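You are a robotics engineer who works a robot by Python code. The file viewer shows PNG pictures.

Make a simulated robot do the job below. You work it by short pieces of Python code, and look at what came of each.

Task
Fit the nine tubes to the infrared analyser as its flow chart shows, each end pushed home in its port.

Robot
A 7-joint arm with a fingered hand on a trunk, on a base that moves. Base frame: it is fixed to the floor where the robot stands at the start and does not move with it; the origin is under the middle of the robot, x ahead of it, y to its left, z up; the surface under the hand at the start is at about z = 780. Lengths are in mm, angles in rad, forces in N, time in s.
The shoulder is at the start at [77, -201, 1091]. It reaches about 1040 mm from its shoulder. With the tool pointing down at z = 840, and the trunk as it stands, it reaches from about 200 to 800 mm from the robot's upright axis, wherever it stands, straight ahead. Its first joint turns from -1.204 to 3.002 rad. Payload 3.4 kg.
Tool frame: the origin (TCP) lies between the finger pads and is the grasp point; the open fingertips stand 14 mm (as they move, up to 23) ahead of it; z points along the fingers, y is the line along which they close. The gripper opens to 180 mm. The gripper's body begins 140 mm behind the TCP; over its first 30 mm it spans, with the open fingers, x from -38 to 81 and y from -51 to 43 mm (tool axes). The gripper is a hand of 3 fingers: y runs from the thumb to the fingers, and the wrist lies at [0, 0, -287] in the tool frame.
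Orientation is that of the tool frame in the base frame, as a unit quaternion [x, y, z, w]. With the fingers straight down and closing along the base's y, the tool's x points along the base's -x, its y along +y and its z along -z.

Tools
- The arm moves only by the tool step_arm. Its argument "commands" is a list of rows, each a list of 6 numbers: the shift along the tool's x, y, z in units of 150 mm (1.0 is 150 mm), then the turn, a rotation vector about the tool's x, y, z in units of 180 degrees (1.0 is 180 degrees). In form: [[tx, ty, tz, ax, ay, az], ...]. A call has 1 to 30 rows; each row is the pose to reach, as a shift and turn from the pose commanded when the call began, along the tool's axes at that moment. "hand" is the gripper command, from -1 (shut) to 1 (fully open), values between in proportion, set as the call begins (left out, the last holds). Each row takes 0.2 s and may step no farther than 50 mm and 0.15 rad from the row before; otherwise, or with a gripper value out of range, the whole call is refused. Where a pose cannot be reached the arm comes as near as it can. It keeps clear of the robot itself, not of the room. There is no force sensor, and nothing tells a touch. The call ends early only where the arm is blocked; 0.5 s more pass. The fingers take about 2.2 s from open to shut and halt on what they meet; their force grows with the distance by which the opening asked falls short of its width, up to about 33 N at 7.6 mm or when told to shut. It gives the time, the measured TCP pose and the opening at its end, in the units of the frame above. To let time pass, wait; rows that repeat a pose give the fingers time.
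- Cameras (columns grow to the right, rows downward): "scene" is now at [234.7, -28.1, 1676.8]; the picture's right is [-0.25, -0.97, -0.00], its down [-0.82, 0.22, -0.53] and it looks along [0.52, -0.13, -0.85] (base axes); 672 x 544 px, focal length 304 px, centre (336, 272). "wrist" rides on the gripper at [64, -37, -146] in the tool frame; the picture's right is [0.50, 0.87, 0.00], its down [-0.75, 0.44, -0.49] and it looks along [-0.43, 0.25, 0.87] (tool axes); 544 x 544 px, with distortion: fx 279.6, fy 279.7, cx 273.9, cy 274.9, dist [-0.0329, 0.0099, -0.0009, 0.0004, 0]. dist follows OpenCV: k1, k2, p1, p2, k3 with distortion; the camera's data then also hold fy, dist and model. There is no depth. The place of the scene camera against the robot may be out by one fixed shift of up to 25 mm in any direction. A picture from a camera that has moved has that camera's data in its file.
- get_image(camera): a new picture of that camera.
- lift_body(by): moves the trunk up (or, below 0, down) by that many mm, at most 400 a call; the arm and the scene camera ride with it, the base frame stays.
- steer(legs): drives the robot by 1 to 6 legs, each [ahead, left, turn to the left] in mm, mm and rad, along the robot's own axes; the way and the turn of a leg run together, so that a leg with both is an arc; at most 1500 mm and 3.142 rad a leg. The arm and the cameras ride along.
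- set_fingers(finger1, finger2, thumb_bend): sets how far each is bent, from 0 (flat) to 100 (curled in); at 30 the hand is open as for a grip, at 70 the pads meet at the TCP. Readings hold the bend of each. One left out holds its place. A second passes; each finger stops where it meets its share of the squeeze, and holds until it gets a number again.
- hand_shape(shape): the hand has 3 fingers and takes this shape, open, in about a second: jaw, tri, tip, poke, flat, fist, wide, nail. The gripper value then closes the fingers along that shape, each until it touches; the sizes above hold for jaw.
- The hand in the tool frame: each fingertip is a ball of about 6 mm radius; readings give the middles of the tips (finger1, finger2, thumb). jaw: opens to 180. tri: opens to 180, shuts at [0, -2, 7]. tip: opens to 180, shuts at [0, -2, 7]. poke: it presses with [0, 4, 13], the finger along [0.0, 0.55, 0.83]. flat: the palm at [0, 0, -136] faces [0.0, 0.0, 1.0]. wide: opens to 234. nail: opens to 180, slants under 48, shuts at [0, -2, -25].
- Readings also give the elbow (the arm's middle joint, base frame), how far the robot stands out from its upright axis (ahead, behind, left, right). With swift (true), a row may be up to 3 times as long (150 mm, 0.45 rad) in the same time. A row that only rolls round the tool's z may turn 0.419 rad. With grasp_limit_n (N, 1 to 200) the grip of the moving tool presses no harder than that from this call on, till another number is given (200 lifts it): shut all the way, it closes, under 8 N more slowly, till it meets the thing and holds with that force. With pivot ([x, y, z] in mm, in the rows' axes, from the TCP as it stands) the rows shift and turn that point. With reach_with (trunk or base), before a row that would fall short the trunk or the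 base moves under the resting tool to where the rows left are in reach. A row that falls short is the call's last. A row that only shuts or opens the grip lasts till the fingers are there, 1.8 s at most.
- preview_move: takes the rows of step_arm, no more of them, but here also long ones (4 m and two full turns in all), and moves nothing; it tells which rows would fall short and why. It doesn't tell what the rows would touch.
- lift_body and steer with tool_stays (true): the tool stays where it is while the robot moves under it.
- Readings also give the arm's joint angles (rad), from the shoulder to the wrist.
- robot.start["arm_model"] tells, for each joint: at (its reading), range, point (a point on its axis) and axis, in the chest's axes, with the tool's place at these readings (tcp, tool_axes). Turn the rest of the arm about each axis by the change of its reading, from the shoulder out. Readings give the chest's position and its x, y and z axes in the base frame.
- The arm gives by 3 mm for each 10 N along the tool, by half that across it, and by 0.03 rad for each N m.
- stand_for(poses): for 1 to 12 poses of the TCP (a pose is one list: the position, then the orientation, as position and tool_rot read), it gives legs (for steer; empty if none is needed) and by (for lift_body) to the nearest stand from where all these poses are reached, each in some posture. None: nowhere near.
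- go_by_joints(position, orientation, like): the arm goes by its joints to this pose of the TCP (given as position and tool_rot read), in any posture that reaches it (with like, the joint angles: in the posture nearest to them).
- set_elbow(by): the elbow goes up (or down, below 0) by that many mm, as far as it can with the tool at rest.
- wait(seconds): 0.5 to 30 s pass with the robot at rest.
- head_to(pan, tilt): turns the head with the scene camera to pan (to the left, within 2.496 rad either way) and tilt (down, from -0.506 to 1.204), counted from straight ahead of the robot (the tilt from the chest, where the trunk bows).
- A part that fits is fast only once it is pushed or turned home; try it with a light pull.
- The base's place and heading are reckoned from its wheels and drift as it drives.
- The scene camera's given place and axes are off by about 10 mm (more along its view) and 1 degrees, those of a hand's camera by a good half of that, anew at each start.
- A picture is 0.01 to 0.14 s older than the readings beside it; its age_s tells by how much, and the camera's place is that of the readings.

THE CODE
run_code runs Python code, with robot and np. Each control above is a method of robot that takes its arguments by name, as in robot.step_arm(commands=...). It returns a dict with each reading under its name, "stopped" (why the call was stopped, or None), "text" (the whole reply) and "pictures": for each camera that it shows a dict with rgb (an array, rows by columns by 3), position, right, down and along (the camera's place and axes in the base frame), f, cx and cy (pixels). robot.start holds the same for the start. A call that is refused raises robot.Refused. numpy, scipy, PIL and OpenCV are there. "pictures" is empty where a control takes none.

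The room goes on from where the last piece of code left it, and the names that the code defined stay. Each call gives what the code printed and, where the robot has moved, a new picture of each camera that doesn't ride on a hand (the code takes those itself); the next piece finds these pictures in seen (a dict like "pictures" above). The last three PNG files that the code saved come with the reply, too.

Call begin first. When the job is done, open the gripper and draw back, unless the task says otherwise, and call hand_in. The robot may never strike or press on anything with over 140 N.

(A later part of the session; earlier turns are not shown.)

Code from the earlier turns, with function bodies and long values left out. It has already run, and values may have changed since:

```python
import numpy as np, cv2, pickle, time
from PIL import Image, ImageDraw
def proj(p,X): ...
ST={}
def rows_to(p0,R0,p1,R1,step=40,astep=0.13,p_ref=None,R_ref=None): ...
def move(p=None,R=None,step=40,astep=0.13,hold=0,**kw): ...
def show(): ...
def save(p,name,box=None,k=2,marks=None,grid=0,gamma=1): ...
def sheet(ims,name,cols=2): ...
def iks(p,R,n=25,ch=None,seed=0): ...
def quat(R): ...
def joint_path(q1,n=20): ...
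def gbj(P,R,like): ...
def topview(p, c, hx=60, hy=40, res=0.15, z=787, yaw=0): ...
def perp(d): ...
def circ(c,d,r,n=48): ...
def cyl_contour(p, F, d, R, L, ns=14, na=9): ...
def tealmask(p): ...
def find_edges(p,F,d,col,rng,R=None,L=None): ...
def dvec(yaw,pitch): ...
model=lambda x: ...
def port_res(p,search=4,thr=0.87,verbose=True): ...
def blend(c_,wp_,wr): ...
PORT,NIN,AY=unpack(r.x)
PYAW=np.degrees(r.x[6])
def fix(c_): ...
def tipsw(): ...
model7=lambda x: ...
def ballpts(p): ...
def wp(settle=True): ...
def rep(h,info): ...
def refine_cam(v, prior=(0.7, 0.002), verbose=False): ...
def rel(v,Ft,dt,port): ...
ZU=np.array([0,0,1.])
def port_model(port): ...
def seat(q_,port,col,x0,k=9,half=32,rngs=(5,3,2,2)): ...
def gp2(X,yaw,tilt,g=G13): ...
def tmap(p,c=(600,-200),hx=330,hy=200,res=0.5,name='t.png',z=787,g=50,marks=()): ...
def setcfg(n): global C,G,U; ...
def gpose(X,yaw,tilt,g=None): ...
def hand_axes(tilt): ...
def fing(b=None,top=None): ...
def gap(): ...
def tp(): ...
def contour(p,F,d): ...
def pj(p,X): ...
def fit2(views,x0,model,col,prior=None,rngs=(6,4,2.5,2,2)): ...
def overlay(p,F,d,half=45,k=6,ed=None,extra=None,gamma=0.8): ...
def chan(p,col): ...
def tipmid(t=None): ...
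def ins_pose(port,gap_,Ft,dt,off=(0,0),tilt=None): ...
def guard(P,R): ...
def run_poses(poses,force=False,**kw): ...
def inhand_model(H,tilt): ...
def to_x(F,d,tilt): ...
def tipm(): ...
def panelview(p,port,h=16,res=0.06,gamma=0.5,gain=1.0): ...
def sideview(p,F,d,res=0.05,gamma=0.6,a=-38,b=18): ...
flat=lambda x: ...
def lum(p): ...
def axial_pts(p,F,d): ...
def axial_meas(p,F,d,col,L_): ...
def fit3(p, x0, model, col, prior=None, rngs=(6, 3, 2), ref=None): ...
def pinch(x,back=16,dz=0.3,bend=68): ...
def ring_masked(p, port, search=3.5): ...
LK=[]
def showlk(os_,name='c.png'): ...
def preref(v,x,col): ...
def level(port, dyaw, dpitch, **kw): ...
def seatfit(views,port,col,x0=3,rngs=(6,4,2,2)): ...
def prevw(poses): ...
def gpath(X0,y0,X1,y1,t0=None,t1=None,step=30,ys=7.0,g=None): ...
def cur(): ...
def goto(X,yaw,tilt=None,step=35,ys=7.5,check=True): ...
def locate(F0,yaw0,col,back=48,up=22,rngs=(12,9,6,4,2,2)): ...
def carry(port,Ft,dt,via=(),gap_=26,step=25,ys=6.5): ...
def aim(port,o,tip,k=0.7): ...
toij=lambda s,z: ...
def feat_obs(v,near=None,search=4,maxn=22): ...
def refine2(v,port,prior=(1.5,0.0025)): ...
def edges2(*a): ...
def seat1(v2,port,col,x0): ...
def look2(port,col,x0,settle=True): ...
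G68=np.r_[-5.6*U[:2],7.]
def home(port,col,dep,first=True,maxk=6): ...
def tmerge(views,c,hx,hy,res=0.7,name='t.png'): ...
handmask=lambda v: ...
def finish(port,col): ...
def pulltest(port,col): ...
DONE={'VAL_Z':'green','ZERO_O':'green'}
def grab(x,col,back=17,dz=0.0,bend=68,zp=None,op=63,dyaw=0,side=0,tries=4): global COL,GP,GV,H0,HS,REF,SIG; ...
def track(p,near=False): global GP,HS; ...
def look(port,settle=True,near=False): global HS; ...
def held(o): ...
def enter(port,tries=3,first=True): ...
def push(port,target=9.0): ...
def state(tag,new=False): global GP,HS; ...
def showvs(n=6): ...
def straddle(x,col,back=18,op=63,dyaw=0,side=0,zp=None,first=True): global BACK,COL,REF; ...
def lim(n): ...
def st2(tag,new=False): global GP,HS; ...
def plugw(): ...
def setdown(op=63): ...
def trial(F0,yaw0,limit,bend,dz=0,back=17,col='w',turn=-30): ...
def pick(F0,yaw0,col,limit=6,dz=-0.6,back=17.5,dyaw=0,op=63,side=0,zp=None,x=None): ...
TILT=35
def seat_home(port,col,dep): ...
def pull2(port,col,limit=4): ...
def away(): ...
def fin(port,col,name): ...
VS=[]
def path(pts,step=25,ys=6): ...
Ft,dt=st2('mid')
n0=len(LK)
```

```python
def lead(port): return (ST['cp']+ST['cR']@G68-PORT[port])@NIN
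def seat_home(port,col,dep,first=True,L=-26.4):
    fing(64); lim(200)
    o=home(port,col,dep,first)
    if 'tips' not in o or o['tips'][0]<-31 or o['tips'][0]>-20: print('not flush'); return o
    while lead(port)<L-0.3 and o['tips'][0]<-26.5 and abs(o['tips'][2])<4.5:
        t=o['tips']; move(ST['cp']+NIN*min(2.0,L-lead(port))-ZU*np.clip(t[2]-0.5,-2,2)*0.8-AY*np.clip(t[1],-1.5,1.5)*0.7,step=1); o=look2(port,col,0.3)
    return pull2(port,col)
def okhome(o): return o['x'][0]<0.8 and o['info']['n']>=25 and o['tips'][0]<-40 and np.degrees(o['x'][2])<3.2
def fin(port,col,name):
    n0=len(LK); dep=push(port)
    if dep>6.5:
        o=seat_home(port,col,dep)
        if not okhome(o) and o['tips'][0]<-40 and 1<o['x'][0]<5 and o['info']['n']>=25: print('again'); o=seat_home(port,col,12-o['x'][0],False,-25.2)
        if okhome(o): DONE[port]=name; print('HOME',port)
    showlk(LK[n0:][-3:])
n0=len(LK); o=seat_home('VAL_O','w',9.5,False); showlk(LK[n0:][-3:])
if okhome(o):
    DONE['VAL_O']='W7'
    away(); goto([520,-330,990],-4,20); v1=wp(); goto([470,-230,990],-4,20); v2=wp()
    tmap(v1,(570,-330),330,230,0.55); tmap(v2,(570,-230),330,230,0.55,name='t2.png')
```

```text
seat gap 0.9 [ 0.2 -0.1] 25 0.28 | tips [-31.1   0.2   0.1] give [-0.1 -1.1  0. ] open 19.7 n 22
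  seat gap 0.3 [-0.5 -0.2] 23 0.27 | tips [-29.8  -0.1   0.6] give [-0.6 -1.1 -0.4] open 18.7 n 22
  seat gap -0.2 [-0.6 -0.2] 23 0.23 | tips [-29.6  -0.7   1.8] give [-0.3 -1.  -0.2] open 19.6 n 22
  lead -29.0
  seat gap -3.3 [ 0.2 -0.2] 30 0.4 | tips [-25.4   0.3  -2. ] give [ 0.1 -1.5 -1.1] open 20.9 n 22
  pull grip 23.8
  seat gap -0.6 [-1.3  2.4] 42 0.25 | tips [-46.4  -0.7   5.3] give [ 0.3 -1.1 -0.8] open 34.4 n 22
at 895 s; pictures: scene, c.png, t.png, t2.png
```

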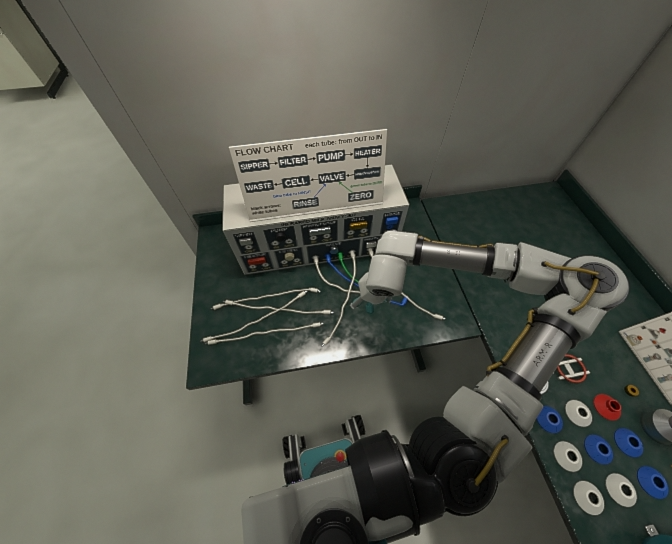

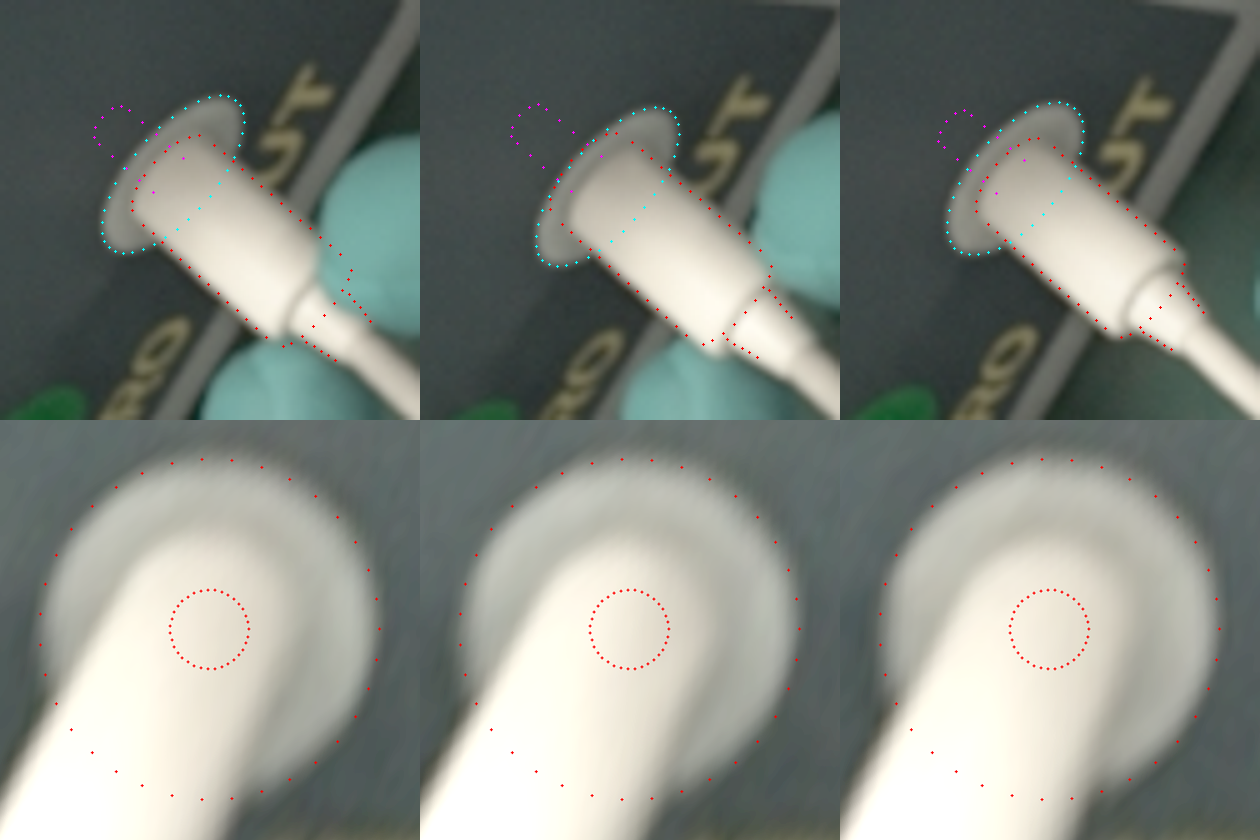

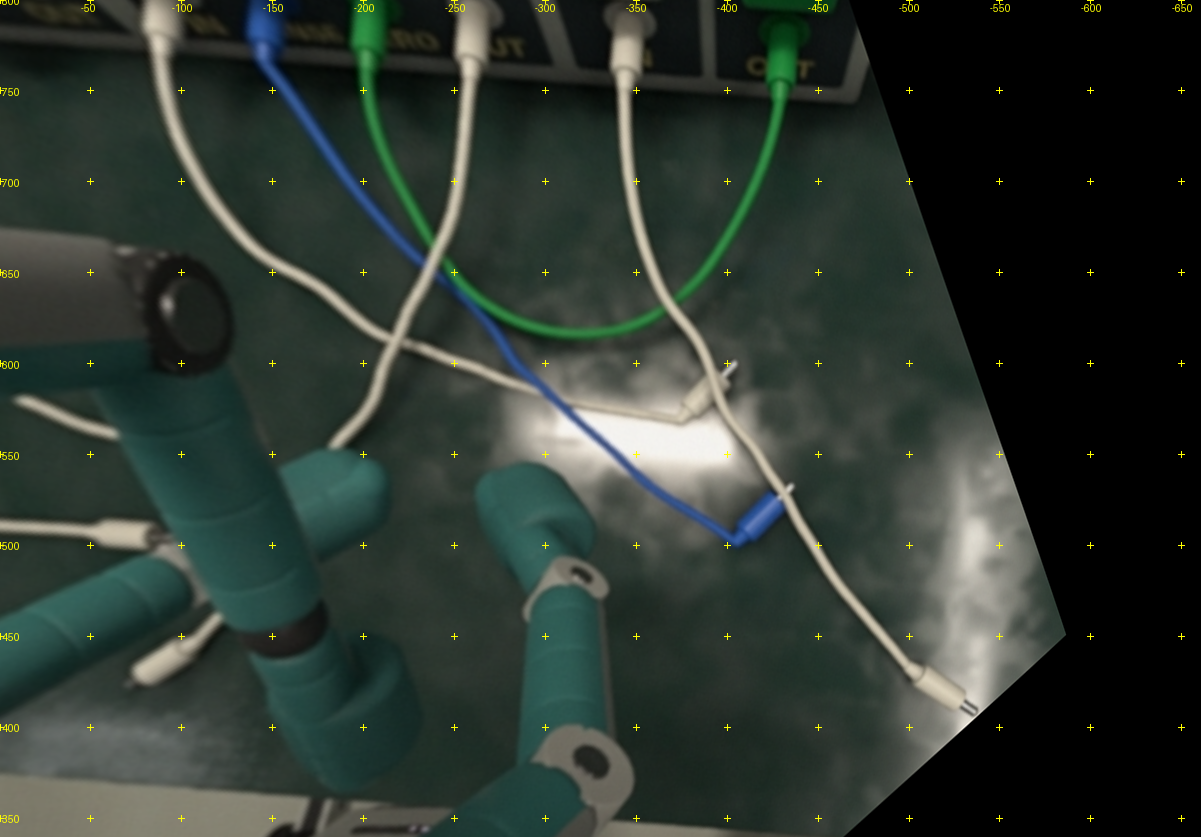

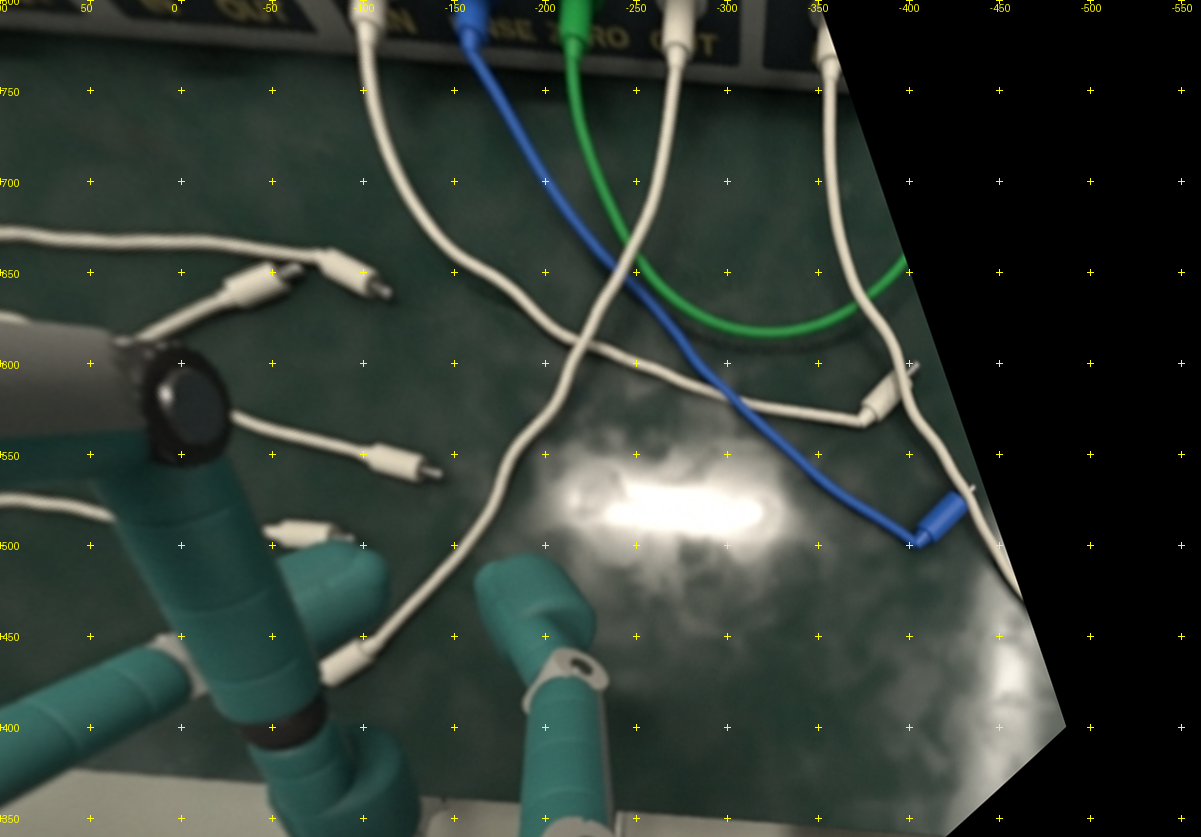

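```python
def tryp(pts):
    X0,y0,t0=cur(); ps=[]
    for p_ in pts:
        X1,y1=np.array(p_[:3],float),p_[3]; t1=p_[4] if len(p_)>4 else TILT
        ps+=gpath(X0,y0,X1,y1,t0,t1,120,20); X0,y0,t0=X1,y1,t1
    return prevw(ps)[:260]
for yw in (-110,-123): print(yw,tryp([[450,-480,880,yw],[425,-513,789,yw]]))
for yw in (105,120): print(yw,tryp([[450,-150,880,yw],[435,-92,789,yw]]))
for p_ in ('CELL_O','CELL_I','RINSE_O','HOM_O'): print(p_,tryp([list(PORT[p_]-NIN*100)+[PYAW],list(PORT[p_]-NIN*18)+[PYAW]]))
show()
```

```text
-110 every row is in reach
-123 every row is in reach
105 every row is in reach
120 every row is in reach
CELL_O every row is in reach
CELL_I every row is in reach
RINSE_O every row is in reach
HOM_O every row is in reach
p [ 473.  -228.9  999.5] z [ 0.339 -0.018 -0.941] w 50.1 bend [64.0, 64.0, 100.0] tips [[17.6, 10.1, 7.0], [-16.8, 10.4, 7.1], [-0.2, 53.2, -38.1]] q [2.072, 1.084, -2.068, 2.166, -1.754, 1.241, 1.164] elbow [216.8, -529.4, 1349.1] t 894.9
at 895 s; pictures: scene
```

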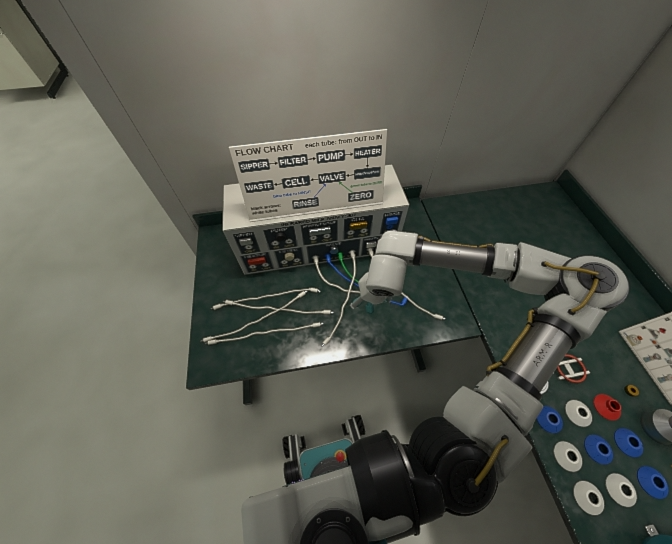

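```python
goto([490,-380,880],-45,35); VS=[]; fing(63)
x,v,info=locate([526,-428],-45,'b'); overlay(v,*flat(x),half=70,k=4).save('loc.png')
assert info['n']>=33 and info['med']<0.4
Ft,dt=pick(None,None,'b',x=x,back=18)
d=dvec(x[2],0); move(ST['cp']+ZU*2-d*12,step=5); move(ST['cp']+ZU*8-d*18,step=8); Ft,dt=st2('up')
showvs(2)
```

```text
loc [ 523.5 -426.6] -44.8 48 0.15 [[28, 9, 3, 8]]
 pre: z 788.6 lat -1.0 back 20.8 n 40 0.23
shut   h [20.1 -0.3  0.1] [ 0.1 -0.3] 33 0.12 open 23.8 f1 [  2.  -12.1  -0.3] f2 [ 1.1 11.7  0.3] plugz 788.8
up     h [20.1 -0.3  0.2] [-0.4 -0.2] 32 0.12 open 23.8 f1 [  2.  -12.1  -0.3] f2 [ 1.1 11.7  0.3] plugz 799.8
at 910 s; pictures: scene, loc.png, c.png
```

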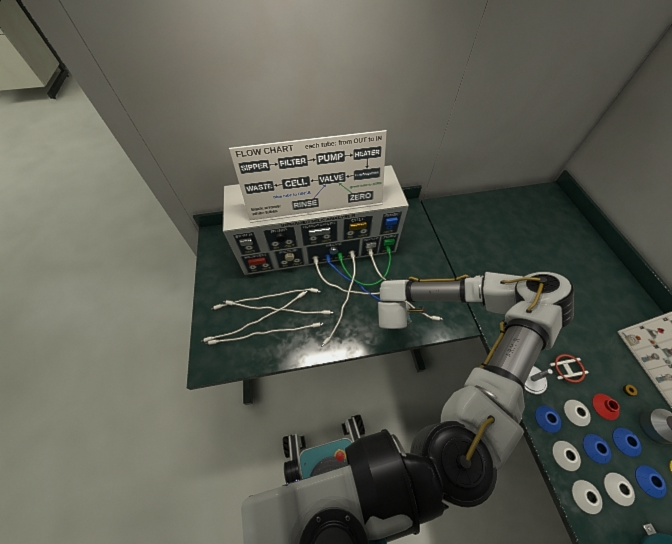

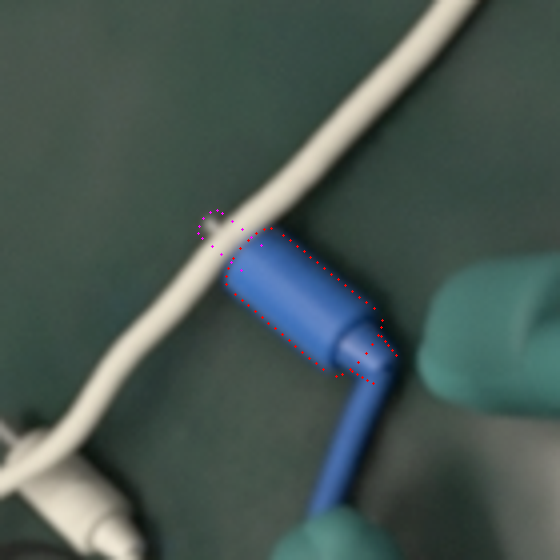

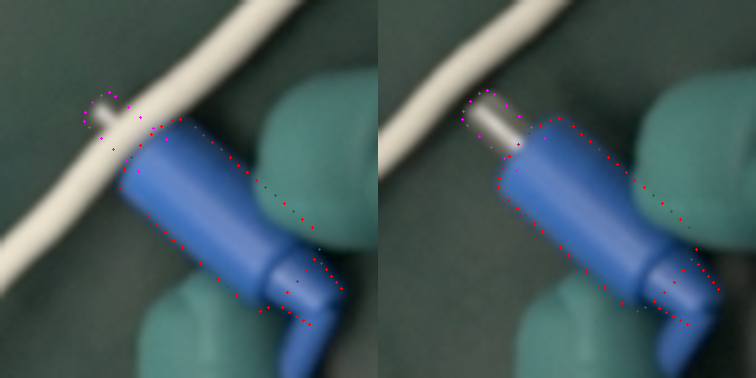

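```python
X0,y0,_=cur()
path([list(X0+[12,12,22])+[y0],[545,-385,865,-38],[610,-400,925,-20]],step=18,ys=5); Ft,dt=st2('mid')
n0=len(LK)
if VS[-1][3]['n']>20 and carry('RINSE_O',Ft,dt,via=[],step=15,ys=5):
    ok=enter('RINSE_O'); showlk(LK[n0:][-4:])
```

```text
mid    h [20.5 -0.1  0. ] [-0.3  1.7] 36 0.15 open 23.8 f1 [  2.  -12.1  -0.3] f2 [ 1.1 11.7  0.3] plugz 925.7
  h [20.5 -0.2 -0.7] [0.2 2.6] 37 0.36 ax 0.6 | tip [-13.7  -2.3   0.5] [-0.6  1.2] n 22 give [ 0.2 -2.2  0.8] open 23.8
  h [20.7 -0.2 -0.6] [-0.6  5.6] 37 0.44 ax -0.1 | tip [-10.   -0.4   1.9] [0.7 3.1] n 20 give [ 0.  -2.   0.5] open 23.8
  h [20.8 -0.2 -0.5] [-0.7  6.2] 36 0.32 ax nan | tip [-3.2 -0.4  0.5] [0.2 0.7] n 17 give [ 0.2 -1.9  0.4] open 23.8
  h [20.  -1.1  1.2] [-0.8  6.4] 37 0.38 ax nan | tip [-0.1  0.6 -0.1] [0.1 0.8] n 15 give [-0.7 -1.4  0.4] open 22.0
stalled; correcting by [-0.2  1.1]
  h [20.1 -1.   0.8] [-1.1  4.1] 37 0.26 ax nan | tip [-5.2  0.   0.1] [ 0.5 -1.4] n 17 give [-0.8 -1.9  0.6] open 23.7
  h [19.4 -1.   1. ] [-1.   6.3] 37 0.33 ax nan | tip [-0.   0.4  0.8] [0.3 0.6] n 15 give [-2.1 -1.6  0.3] open 21.6
stalled; correcting by [-0.1  0. ]
  h [20.4 -0.9  0.3] [-1.   4.6] 37 0.31 ax nan | tip [-3.2  0.2  0.2] [ 0.4 -1. ] n 15 give [-0.5 -1.6  0.4] open 22.9
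  h [19.9 -0.7  0.8] [-1.   5.2] 37 0.35 ax nan | tip [-0.1  0.1 -0. ] [ 0.3 -0.5] n 15 give [-2.  -2.   0.1] open 21.3
stalled; correcting by [0.3 1. ]
  h [20.6 -1.   0.8] [-1.   4.4] 38 0.27 ax nan | tip [-4.1 -0.1  1.4] [ 0.3 -1.2] n 16 give [-1.  -2.3  0.6] open 23.0
at 931 s; pictures: scene, c.png
```

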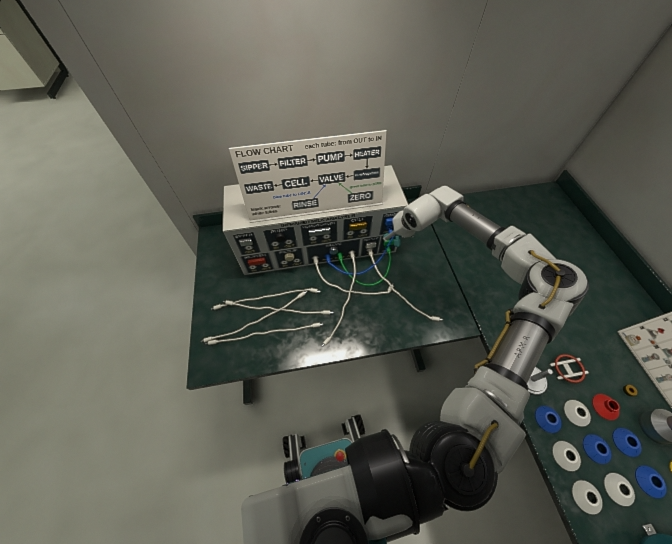

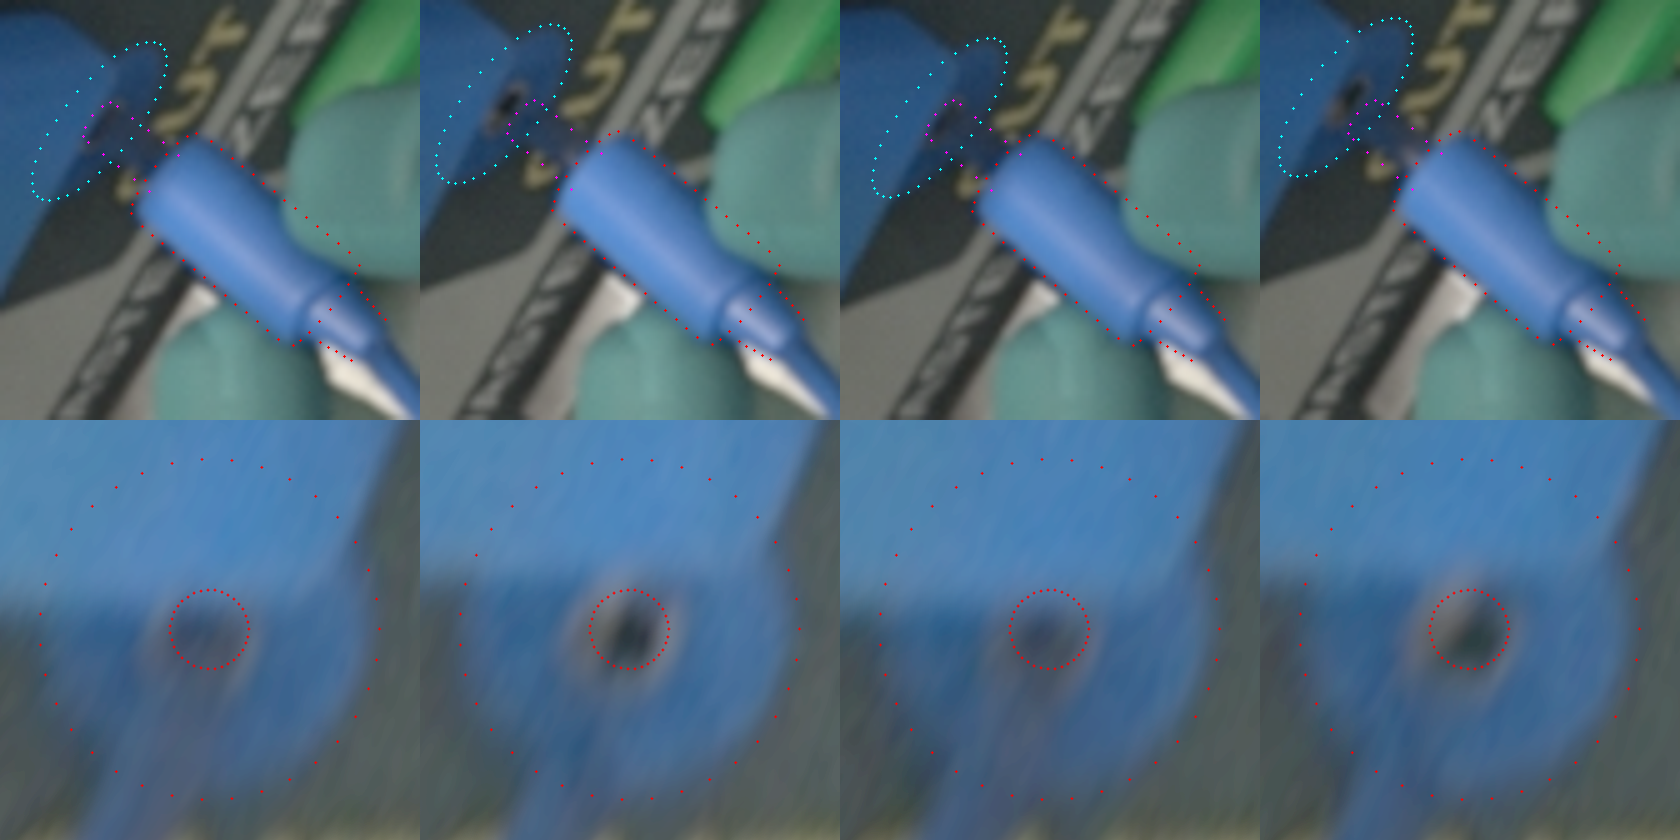

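```python
ims=[]
for o in (LK[n0],LK[n0+1],LK[n0+2],LK[n0+3],LK[-2],LK[-1]):
    v=o['v']; Fw=v['tp']+v['tR']@o['Ft']; dw=v['tR']@o['dt']; c=proj(v,Fw+dw*4)
    a=v['rgb'].astype(np.float32); u0,v0=int(c[0]-30),int(c[1]-27)
    cr_=a[v0:v0+54,u0:u0+60]; cr_=np.clip((cr_-20)/100,0,1)**0.8*255
    im=Image.fromarray(cr_.astype(np.uint8)).resize((600,540),Image.BICUBIC); D=ImageDraw.Draw(im)
    for pts,colr in ((cyl_contour(v,Fw+dw*12,dw,3,12,5,5)[0][:15],(255,0,255)),(circ(PORT['RINSE_O'],NIN,3,20),(0,255,255))):
        for uv in pj(v,pts):
            x_,y_=(uv[0]+.5-u0)*10,(uv[1]+.5-v0)*10; D.ellipse([x_-1.5,y_-1.5,x_+1.5,y_+1.5],fill=colr)
    ims.append(im)
sheet(ims,'c.png',3)
```

```text
at 931 s; pictures: c.png
```

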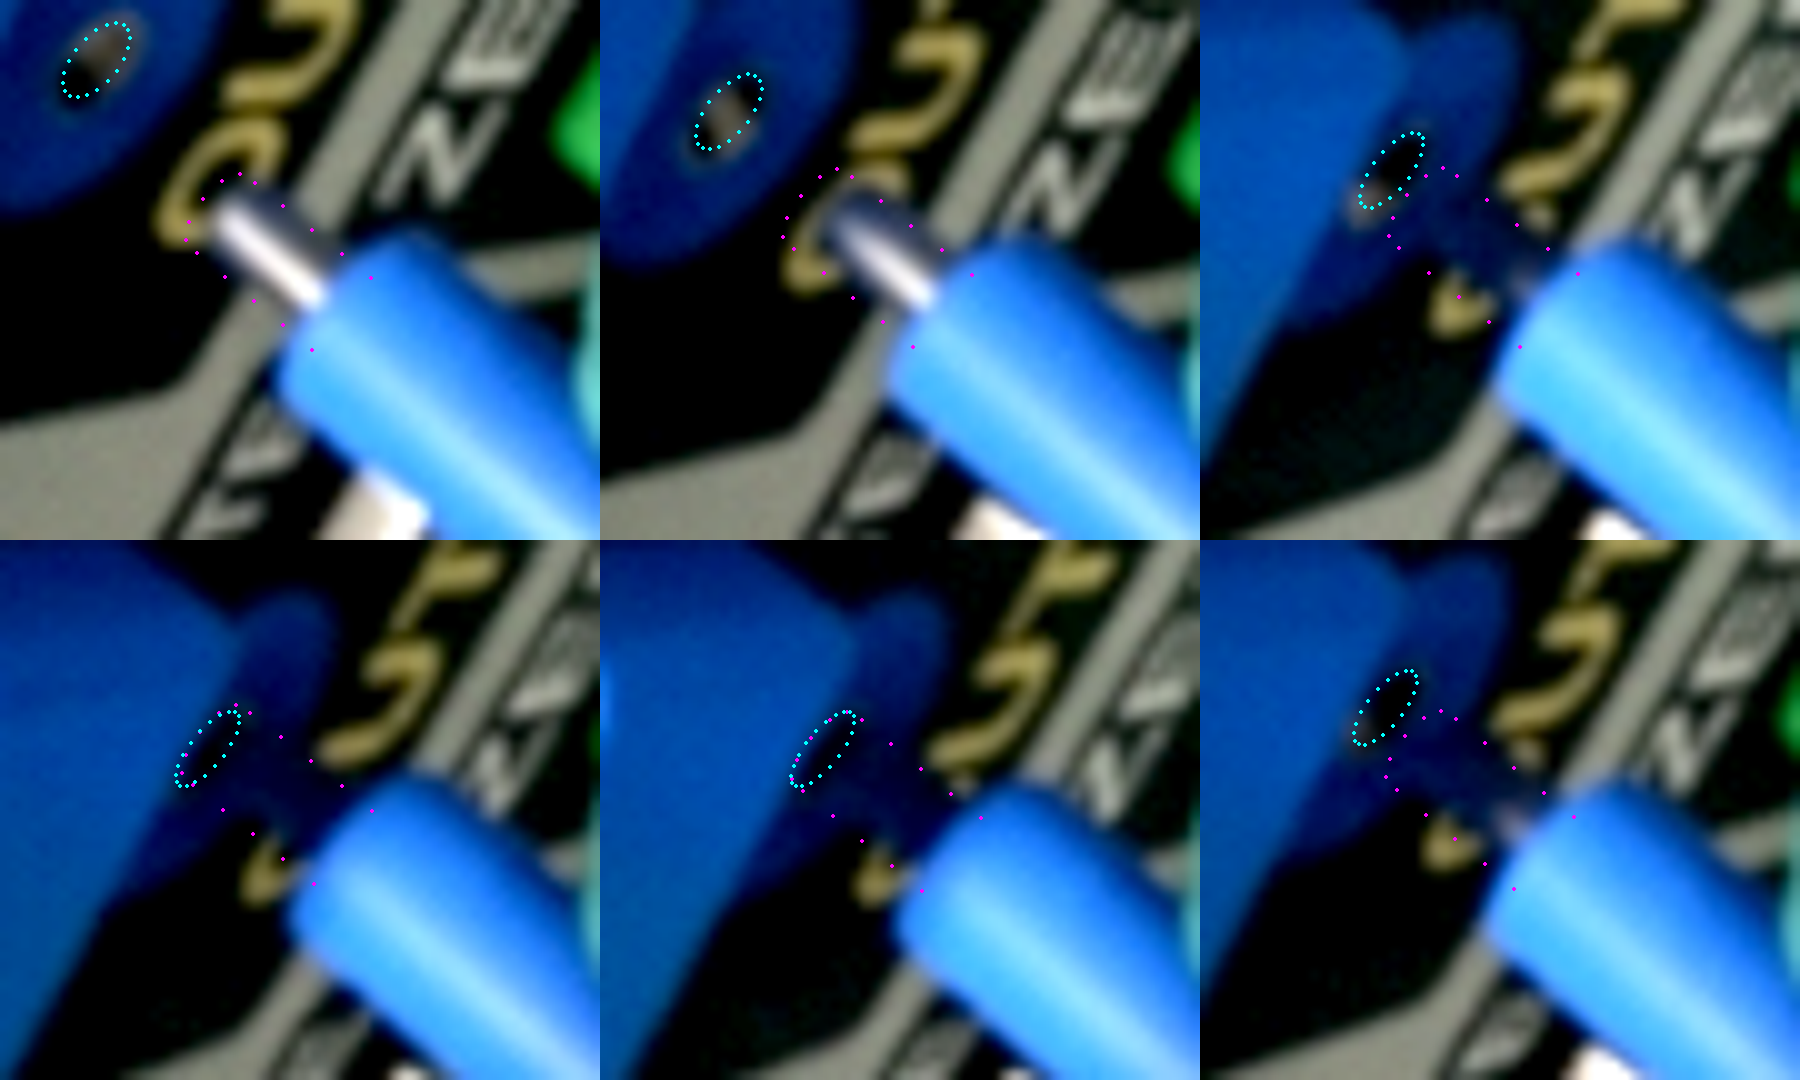

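```python
def handrel(port,Ft,dt):
    v2,n=refine2(wp(),port); e,ang=rel(v2,Ft,dt,port); ec,_=rel(dict(tp=ST['cp'],tR=ST['cR']),Ft,dt,port)
    print('  fixed tip',e.round(1),ang.round(1),'n',n,'give',(e-ec).round(1),'open',round(gap(),1))
    o=dict(v=v2,Ft=Ft,dt=dt,e=e,ang=ang,give=e-ec,port=port); LK.append(o); return o
o1=LK[n0]; m_=inhand_model(None,TILT)
h=to_x(o1['Ft'],o1['dt'],TILT); print(h[:3].round(1),np.degrees(h[3:]).round(1))
h[4]=np.radians(1.0); h[3]+=np.radians(0.6); Ff,df=m_(h); HS=h.copy()
oo=dict(Ft=Ff,dt=df,give=LK[-1]['give'])
move(ST['cp']-NIN*2,step=2); move(*aim('RINSE_O',oo,-4.5,k=0.9),step=3,astep=0.04); o=handrel('RINSE_O',Ff,df); e=o['e']
move(ST['cp']-AY*(e[1]-0.2)-ZU*(e[2]-0.4)+NIN*(-1.5-e[0]),step=3); move(ST['cp']+NIN*4.3,step=1.5)
o=look('RINSE_O',near=True); showlk(LK[-2:])
```

```text
[21.2 -0.9  0.5] [0.2 2.6]
  fixed tip [-4.5 -0.4 -0.3] [ 0. -0.] n 19 give [-0.6 -2.5  0.2] open 23.0
  h [19.6 -0.3  1.1] [-0.5  2.5] 36 0.33 ax nan | tip [-0.3  1.5  1.5] [1.3 1.4] n 17 give [-2.  -1.9  0.6] open 23.5
at 936 s; pictures: scene, c.png
```

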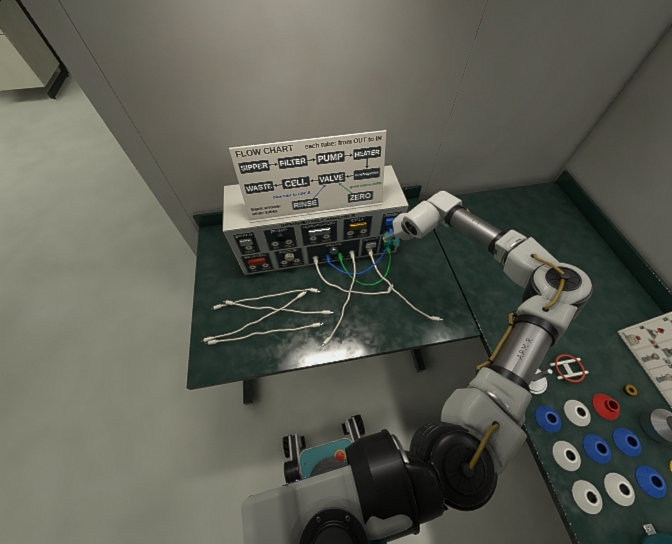

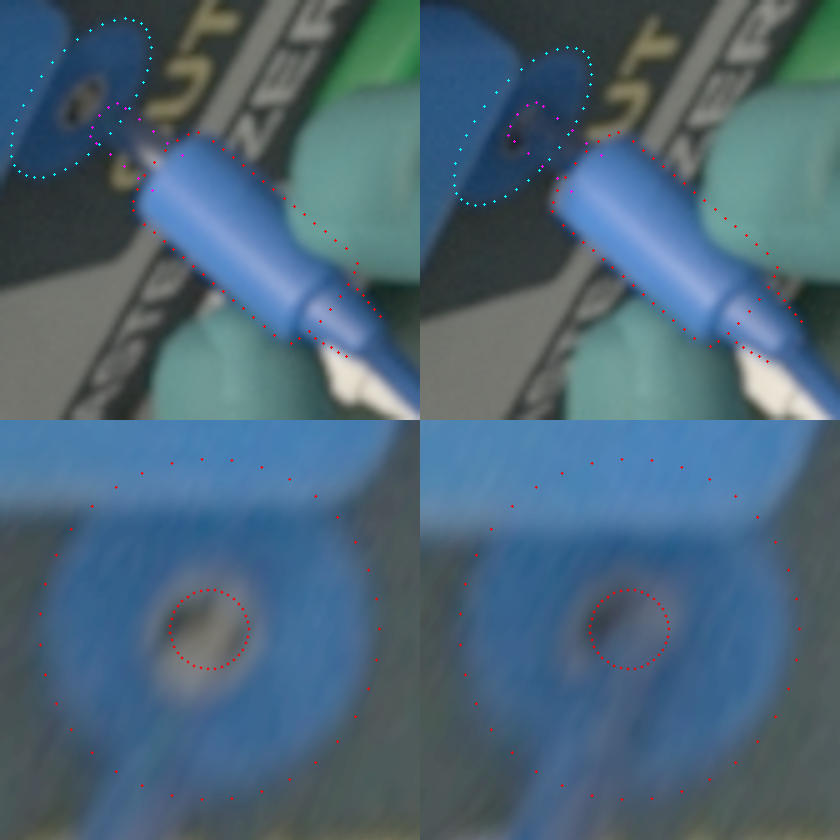

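```python
def retry(port,dy,dz,back=6.3,fw=6.3):
    move(ST['cp']-NIN*back,step=3); move(ST['cp']+AY*dy+ZU*dz); o=look(port,near=True)
    move(ST['cp']+NIN*(fw-4),step=3); move(ST['cp']+NIN*4,step=1.5); o=look(port,near=True); showlk(LK[-2:]); return o
o=retry('RINSE_O',-1.7,-0.4)
```

```text
h [21.1 -1.1 -0. ] [-0.9  4.3] 37 0.33 ax nan | tip [-3.5  0.4  2.4] [1.7 3.2] n 19 give [-0.1 -1.6  0.8] open 23.2
  h [21. -1.  0.] [-1.1  4.8] 36 0.33 ax nan | tip [ 2.6 -0.3  2.5] [2.  3.7] n 15 give [-0.2 -2.4  0.5] open 23.2
at 940 s; pictures: scene, c.png
```

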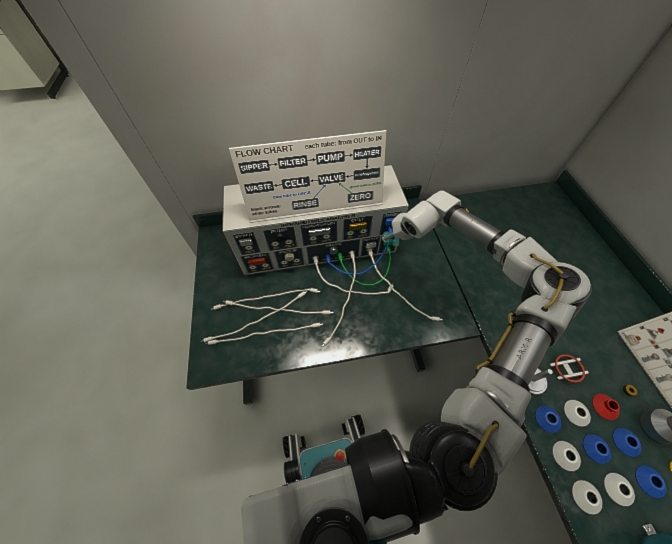

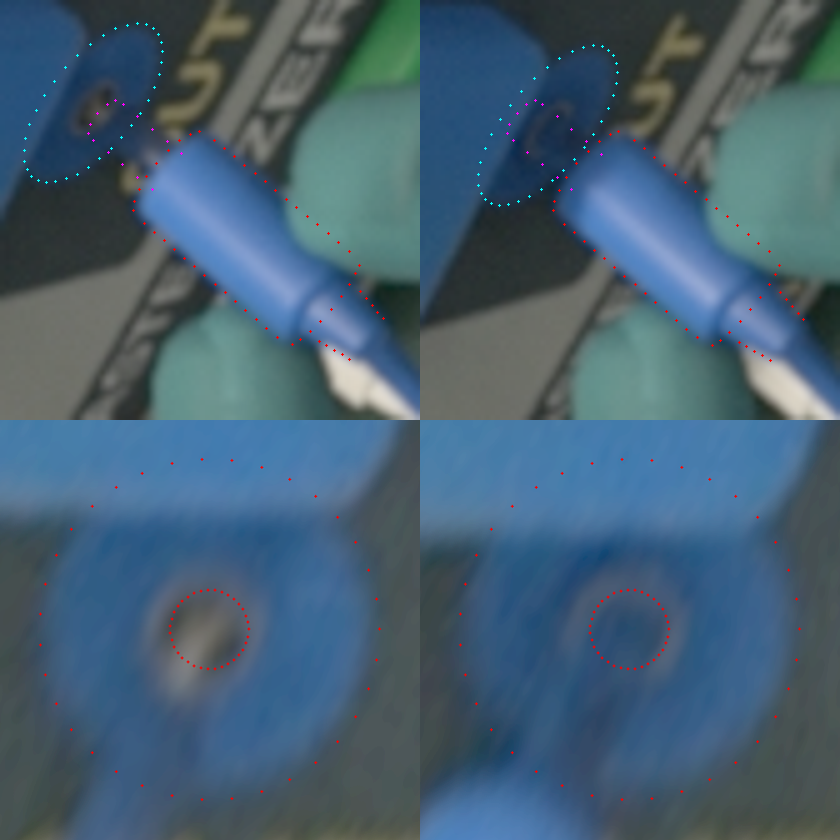

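```python
LK[-1]['ang']=np.array([0.5,0.]); fin('RINSE_O','b','blue')
```

```text
h [21.1 -1.   0.1] [-1.4  5.6] 26 0.39 ax nan | tip [5.7 0.4 3.3] [2.2 4.5] n 14 give [-0.2 -1.8  0.8] open 23.2
  h [21.2 -1.   0.1] [-1.3  6.9] 27 0.21 ax nan | tip [8.7 0.8 3.9] [2.1 5.9] n 13 give [-0.2 -1.4  0.6] open 23.2
  seat gap 3.4 [-1.3  5.7] 42 0.39 | tips [-43.   -1.4  -1.5] give [-0.7 -1.8  0.4] open 34.9 n 21
  seat gap 3.7 [0.1 0. ] 24 0.31 | tips [-33.1  -0.5   0.1] give [-0.4 -2.  -0. ] open 20.7 n 18
  seat gap 1.4 [-0.  0.] 22 0.2 | tips [-31.   -0.1   0.9] give [-0.7 -1.9  0.5] open 20.7 n 17
  seat gap 0.4 [-0.1 -0. ] 21 0.22 | tips [-29.4   0.3   0.9] give [-0.8 -1.5  0.2] open 17.8 n 15
  lead -28.9
  seat gap 0.2 [ 0.5 -0.2] 21 0.21 | tips [-25.2   0.1   0.1] give [ 0.  -1.6 -0.4] open 22.7 n 14
  pull grip 22.9
  seat gap -0.5 [-2.1  1.1] 38 0.19 | tips [-46.9  -1.9   6.5] give [-0.4 -2.6  0.3] open 34.4 n 21
HOME RINSE_O
at 962 s; pictures: scene, c.png
```

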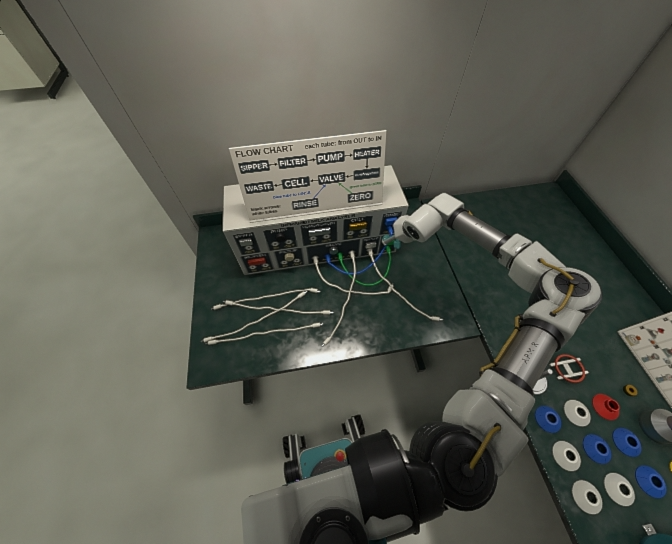

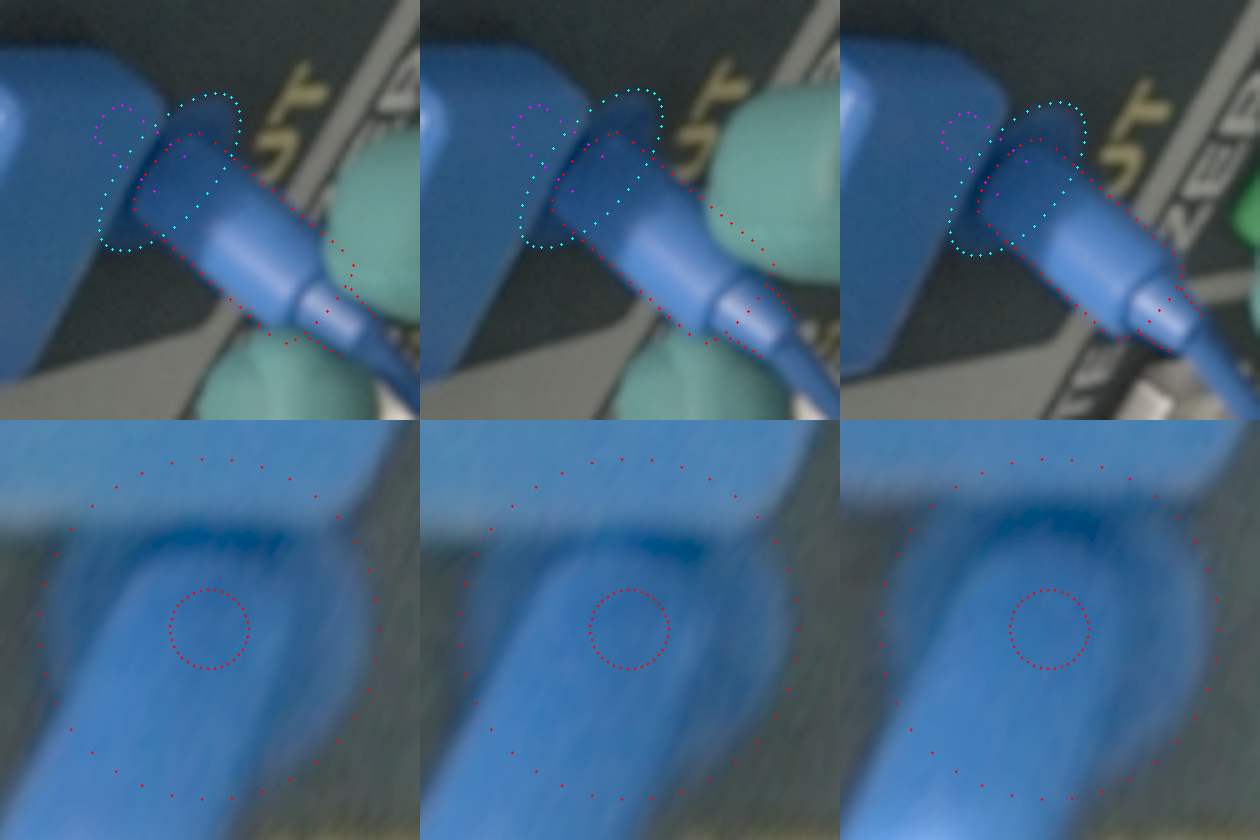

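```python
away(); path([[560,-450,990,-50],[455,-470,900,-118]],step=35,ys=7.5)
VS=[]; fing(63)
x,v,info=locate([412,-520],-120,'w'); assert info['n']>=42 and info['med']<0.4
Ft,dt=pick(None,None,'w',x=x,back=17)
d=dvec(x[2],0); move(ST['cp']+ZU*14-d*8,step=5); Ft,dt=st2('up')
showvs(2)
```

```text
loc [ 413.4 -516.6] -113.5 48 0.13 [[28, 8, 2, 10]]
 pre: z 788.2 lat 0.1 back 18.7 n 42 0.18
shut   h [18.4 -0.5 -0.1] [-1.5 -0. ] 34 0.14 open 22.0 f1 [  2.1 -10.5  -0.9] f2 [ 1.4 11.5 -1.2] plugz 787.7
up     h [18.4 -0.5  0.1] [-0.3  0. ] 33 0.22 open 22.0 f1 [  2.1 -10.5  -0.9] f2 [ 1.4 11.5 -1.2] plugz 800.7
at 980 s; pictures: scene, c.png
```

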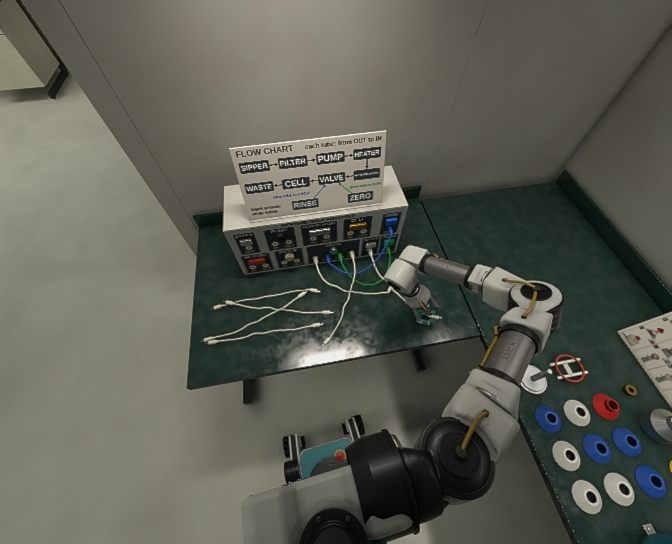

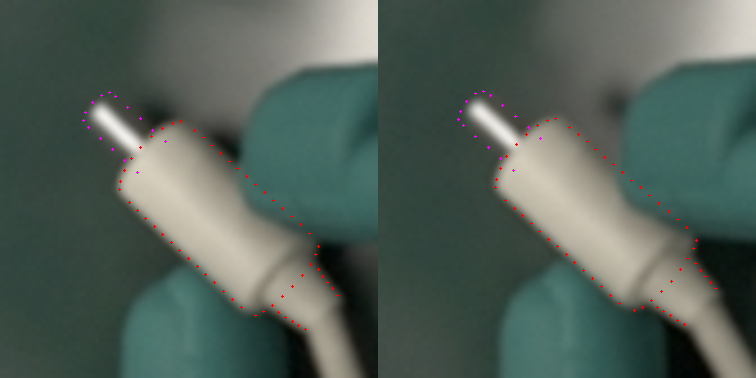

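```python
X0,y0,_=cur()
path([[470,-515,825,-90],[560,-515,865,-50]],step=20,ys=5); Ft,dt=st2('mid')
path([[635,-465,925,-18],[650,-360,960,-6]],step=20,ys=5); Ft,dt=st2('mid2')
showvs(2); save(wp(False),'w.png',k=1.4)
```

```text
mid    h [18.4 -0.3 -0.4] [-1.9  0.1] 33 0.22 open 22.0 f1 [  2.1 -10.5  -0.9] f2 [ 1.4 11.5 -1.2] plugz 863.4
mid2   h [18.6 -0.  -0.6] [-2.3 -0.7] 32 0.09 open 22.0 f1 [  2.1 -10.5  -0.9] f2 [ 1.4 11.5 -1.2] plugz 957.4
at 987 s; pictures: scene, c.png, w.png
```

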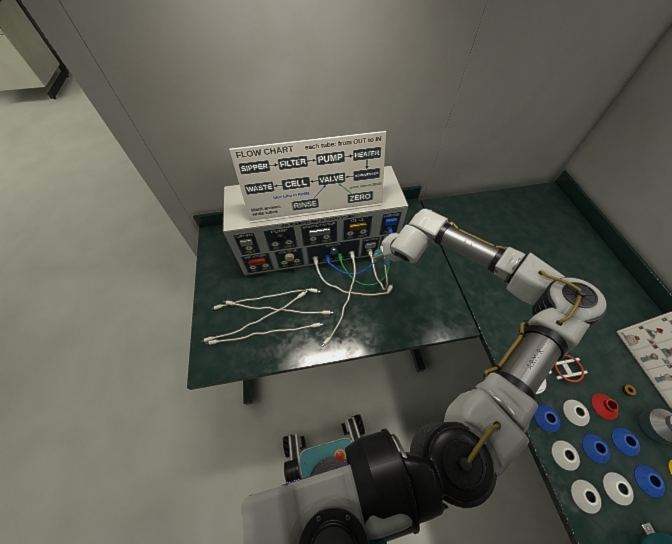

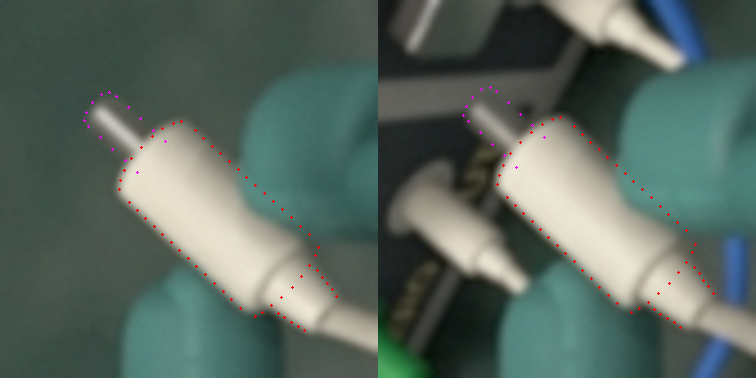

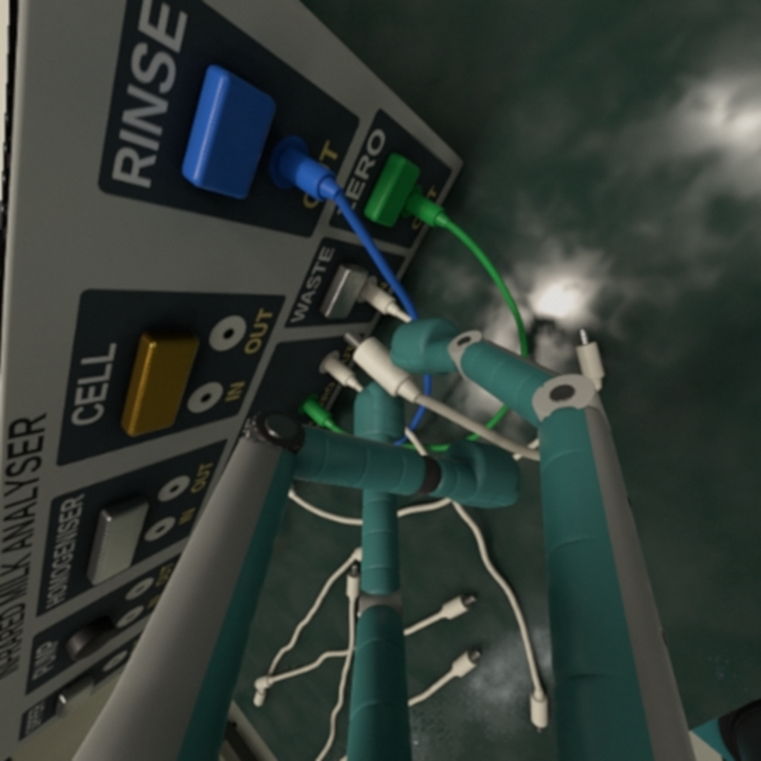

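```python
n0=len(LK)
if carry('CELL_O',Ft,dt,via=[],step=15,ys=5):
    ok=enter('CELL_O',tries=1); showlk(LK[n0:][-4:])
```

```text
h [18.6 -0.1 -0.8] [-2.1 -0.3] 33 0.14 ax 0.7 | tip [-15.4  -2.6   0.1] [-0.3  0.5] n 24 give [-1.4 -2.6  0.1] open 22.0
  h [18.5 -0.2 -0.7] [-2.  -0.2] 32 0.1 ax 0.1 | tip [-10.2  -0.7  -0.1] [ 0.1 -0. ] n 24 give [-0.8 -2.1 -0.2] open 22.0
  h [18.7 -0.2 -0.5] [-2.5  1.6] 33 0.19 ax nan | tip [-3.4 -0.4  1. ] [0.6 1.8] n 23 give [-0.5 -2.1 -0.3] open 22.0
  h [18.7 -0.1 -0.3] [-1.6  3.3] 34 0.15 ax nan | tip [ 3.2 -0.3  1.7] [-0.3  3.5] n 22 give [-0.1 -1.9  0.3] open 22.0
entered
at 995 s; pictures: scene, c.png
```

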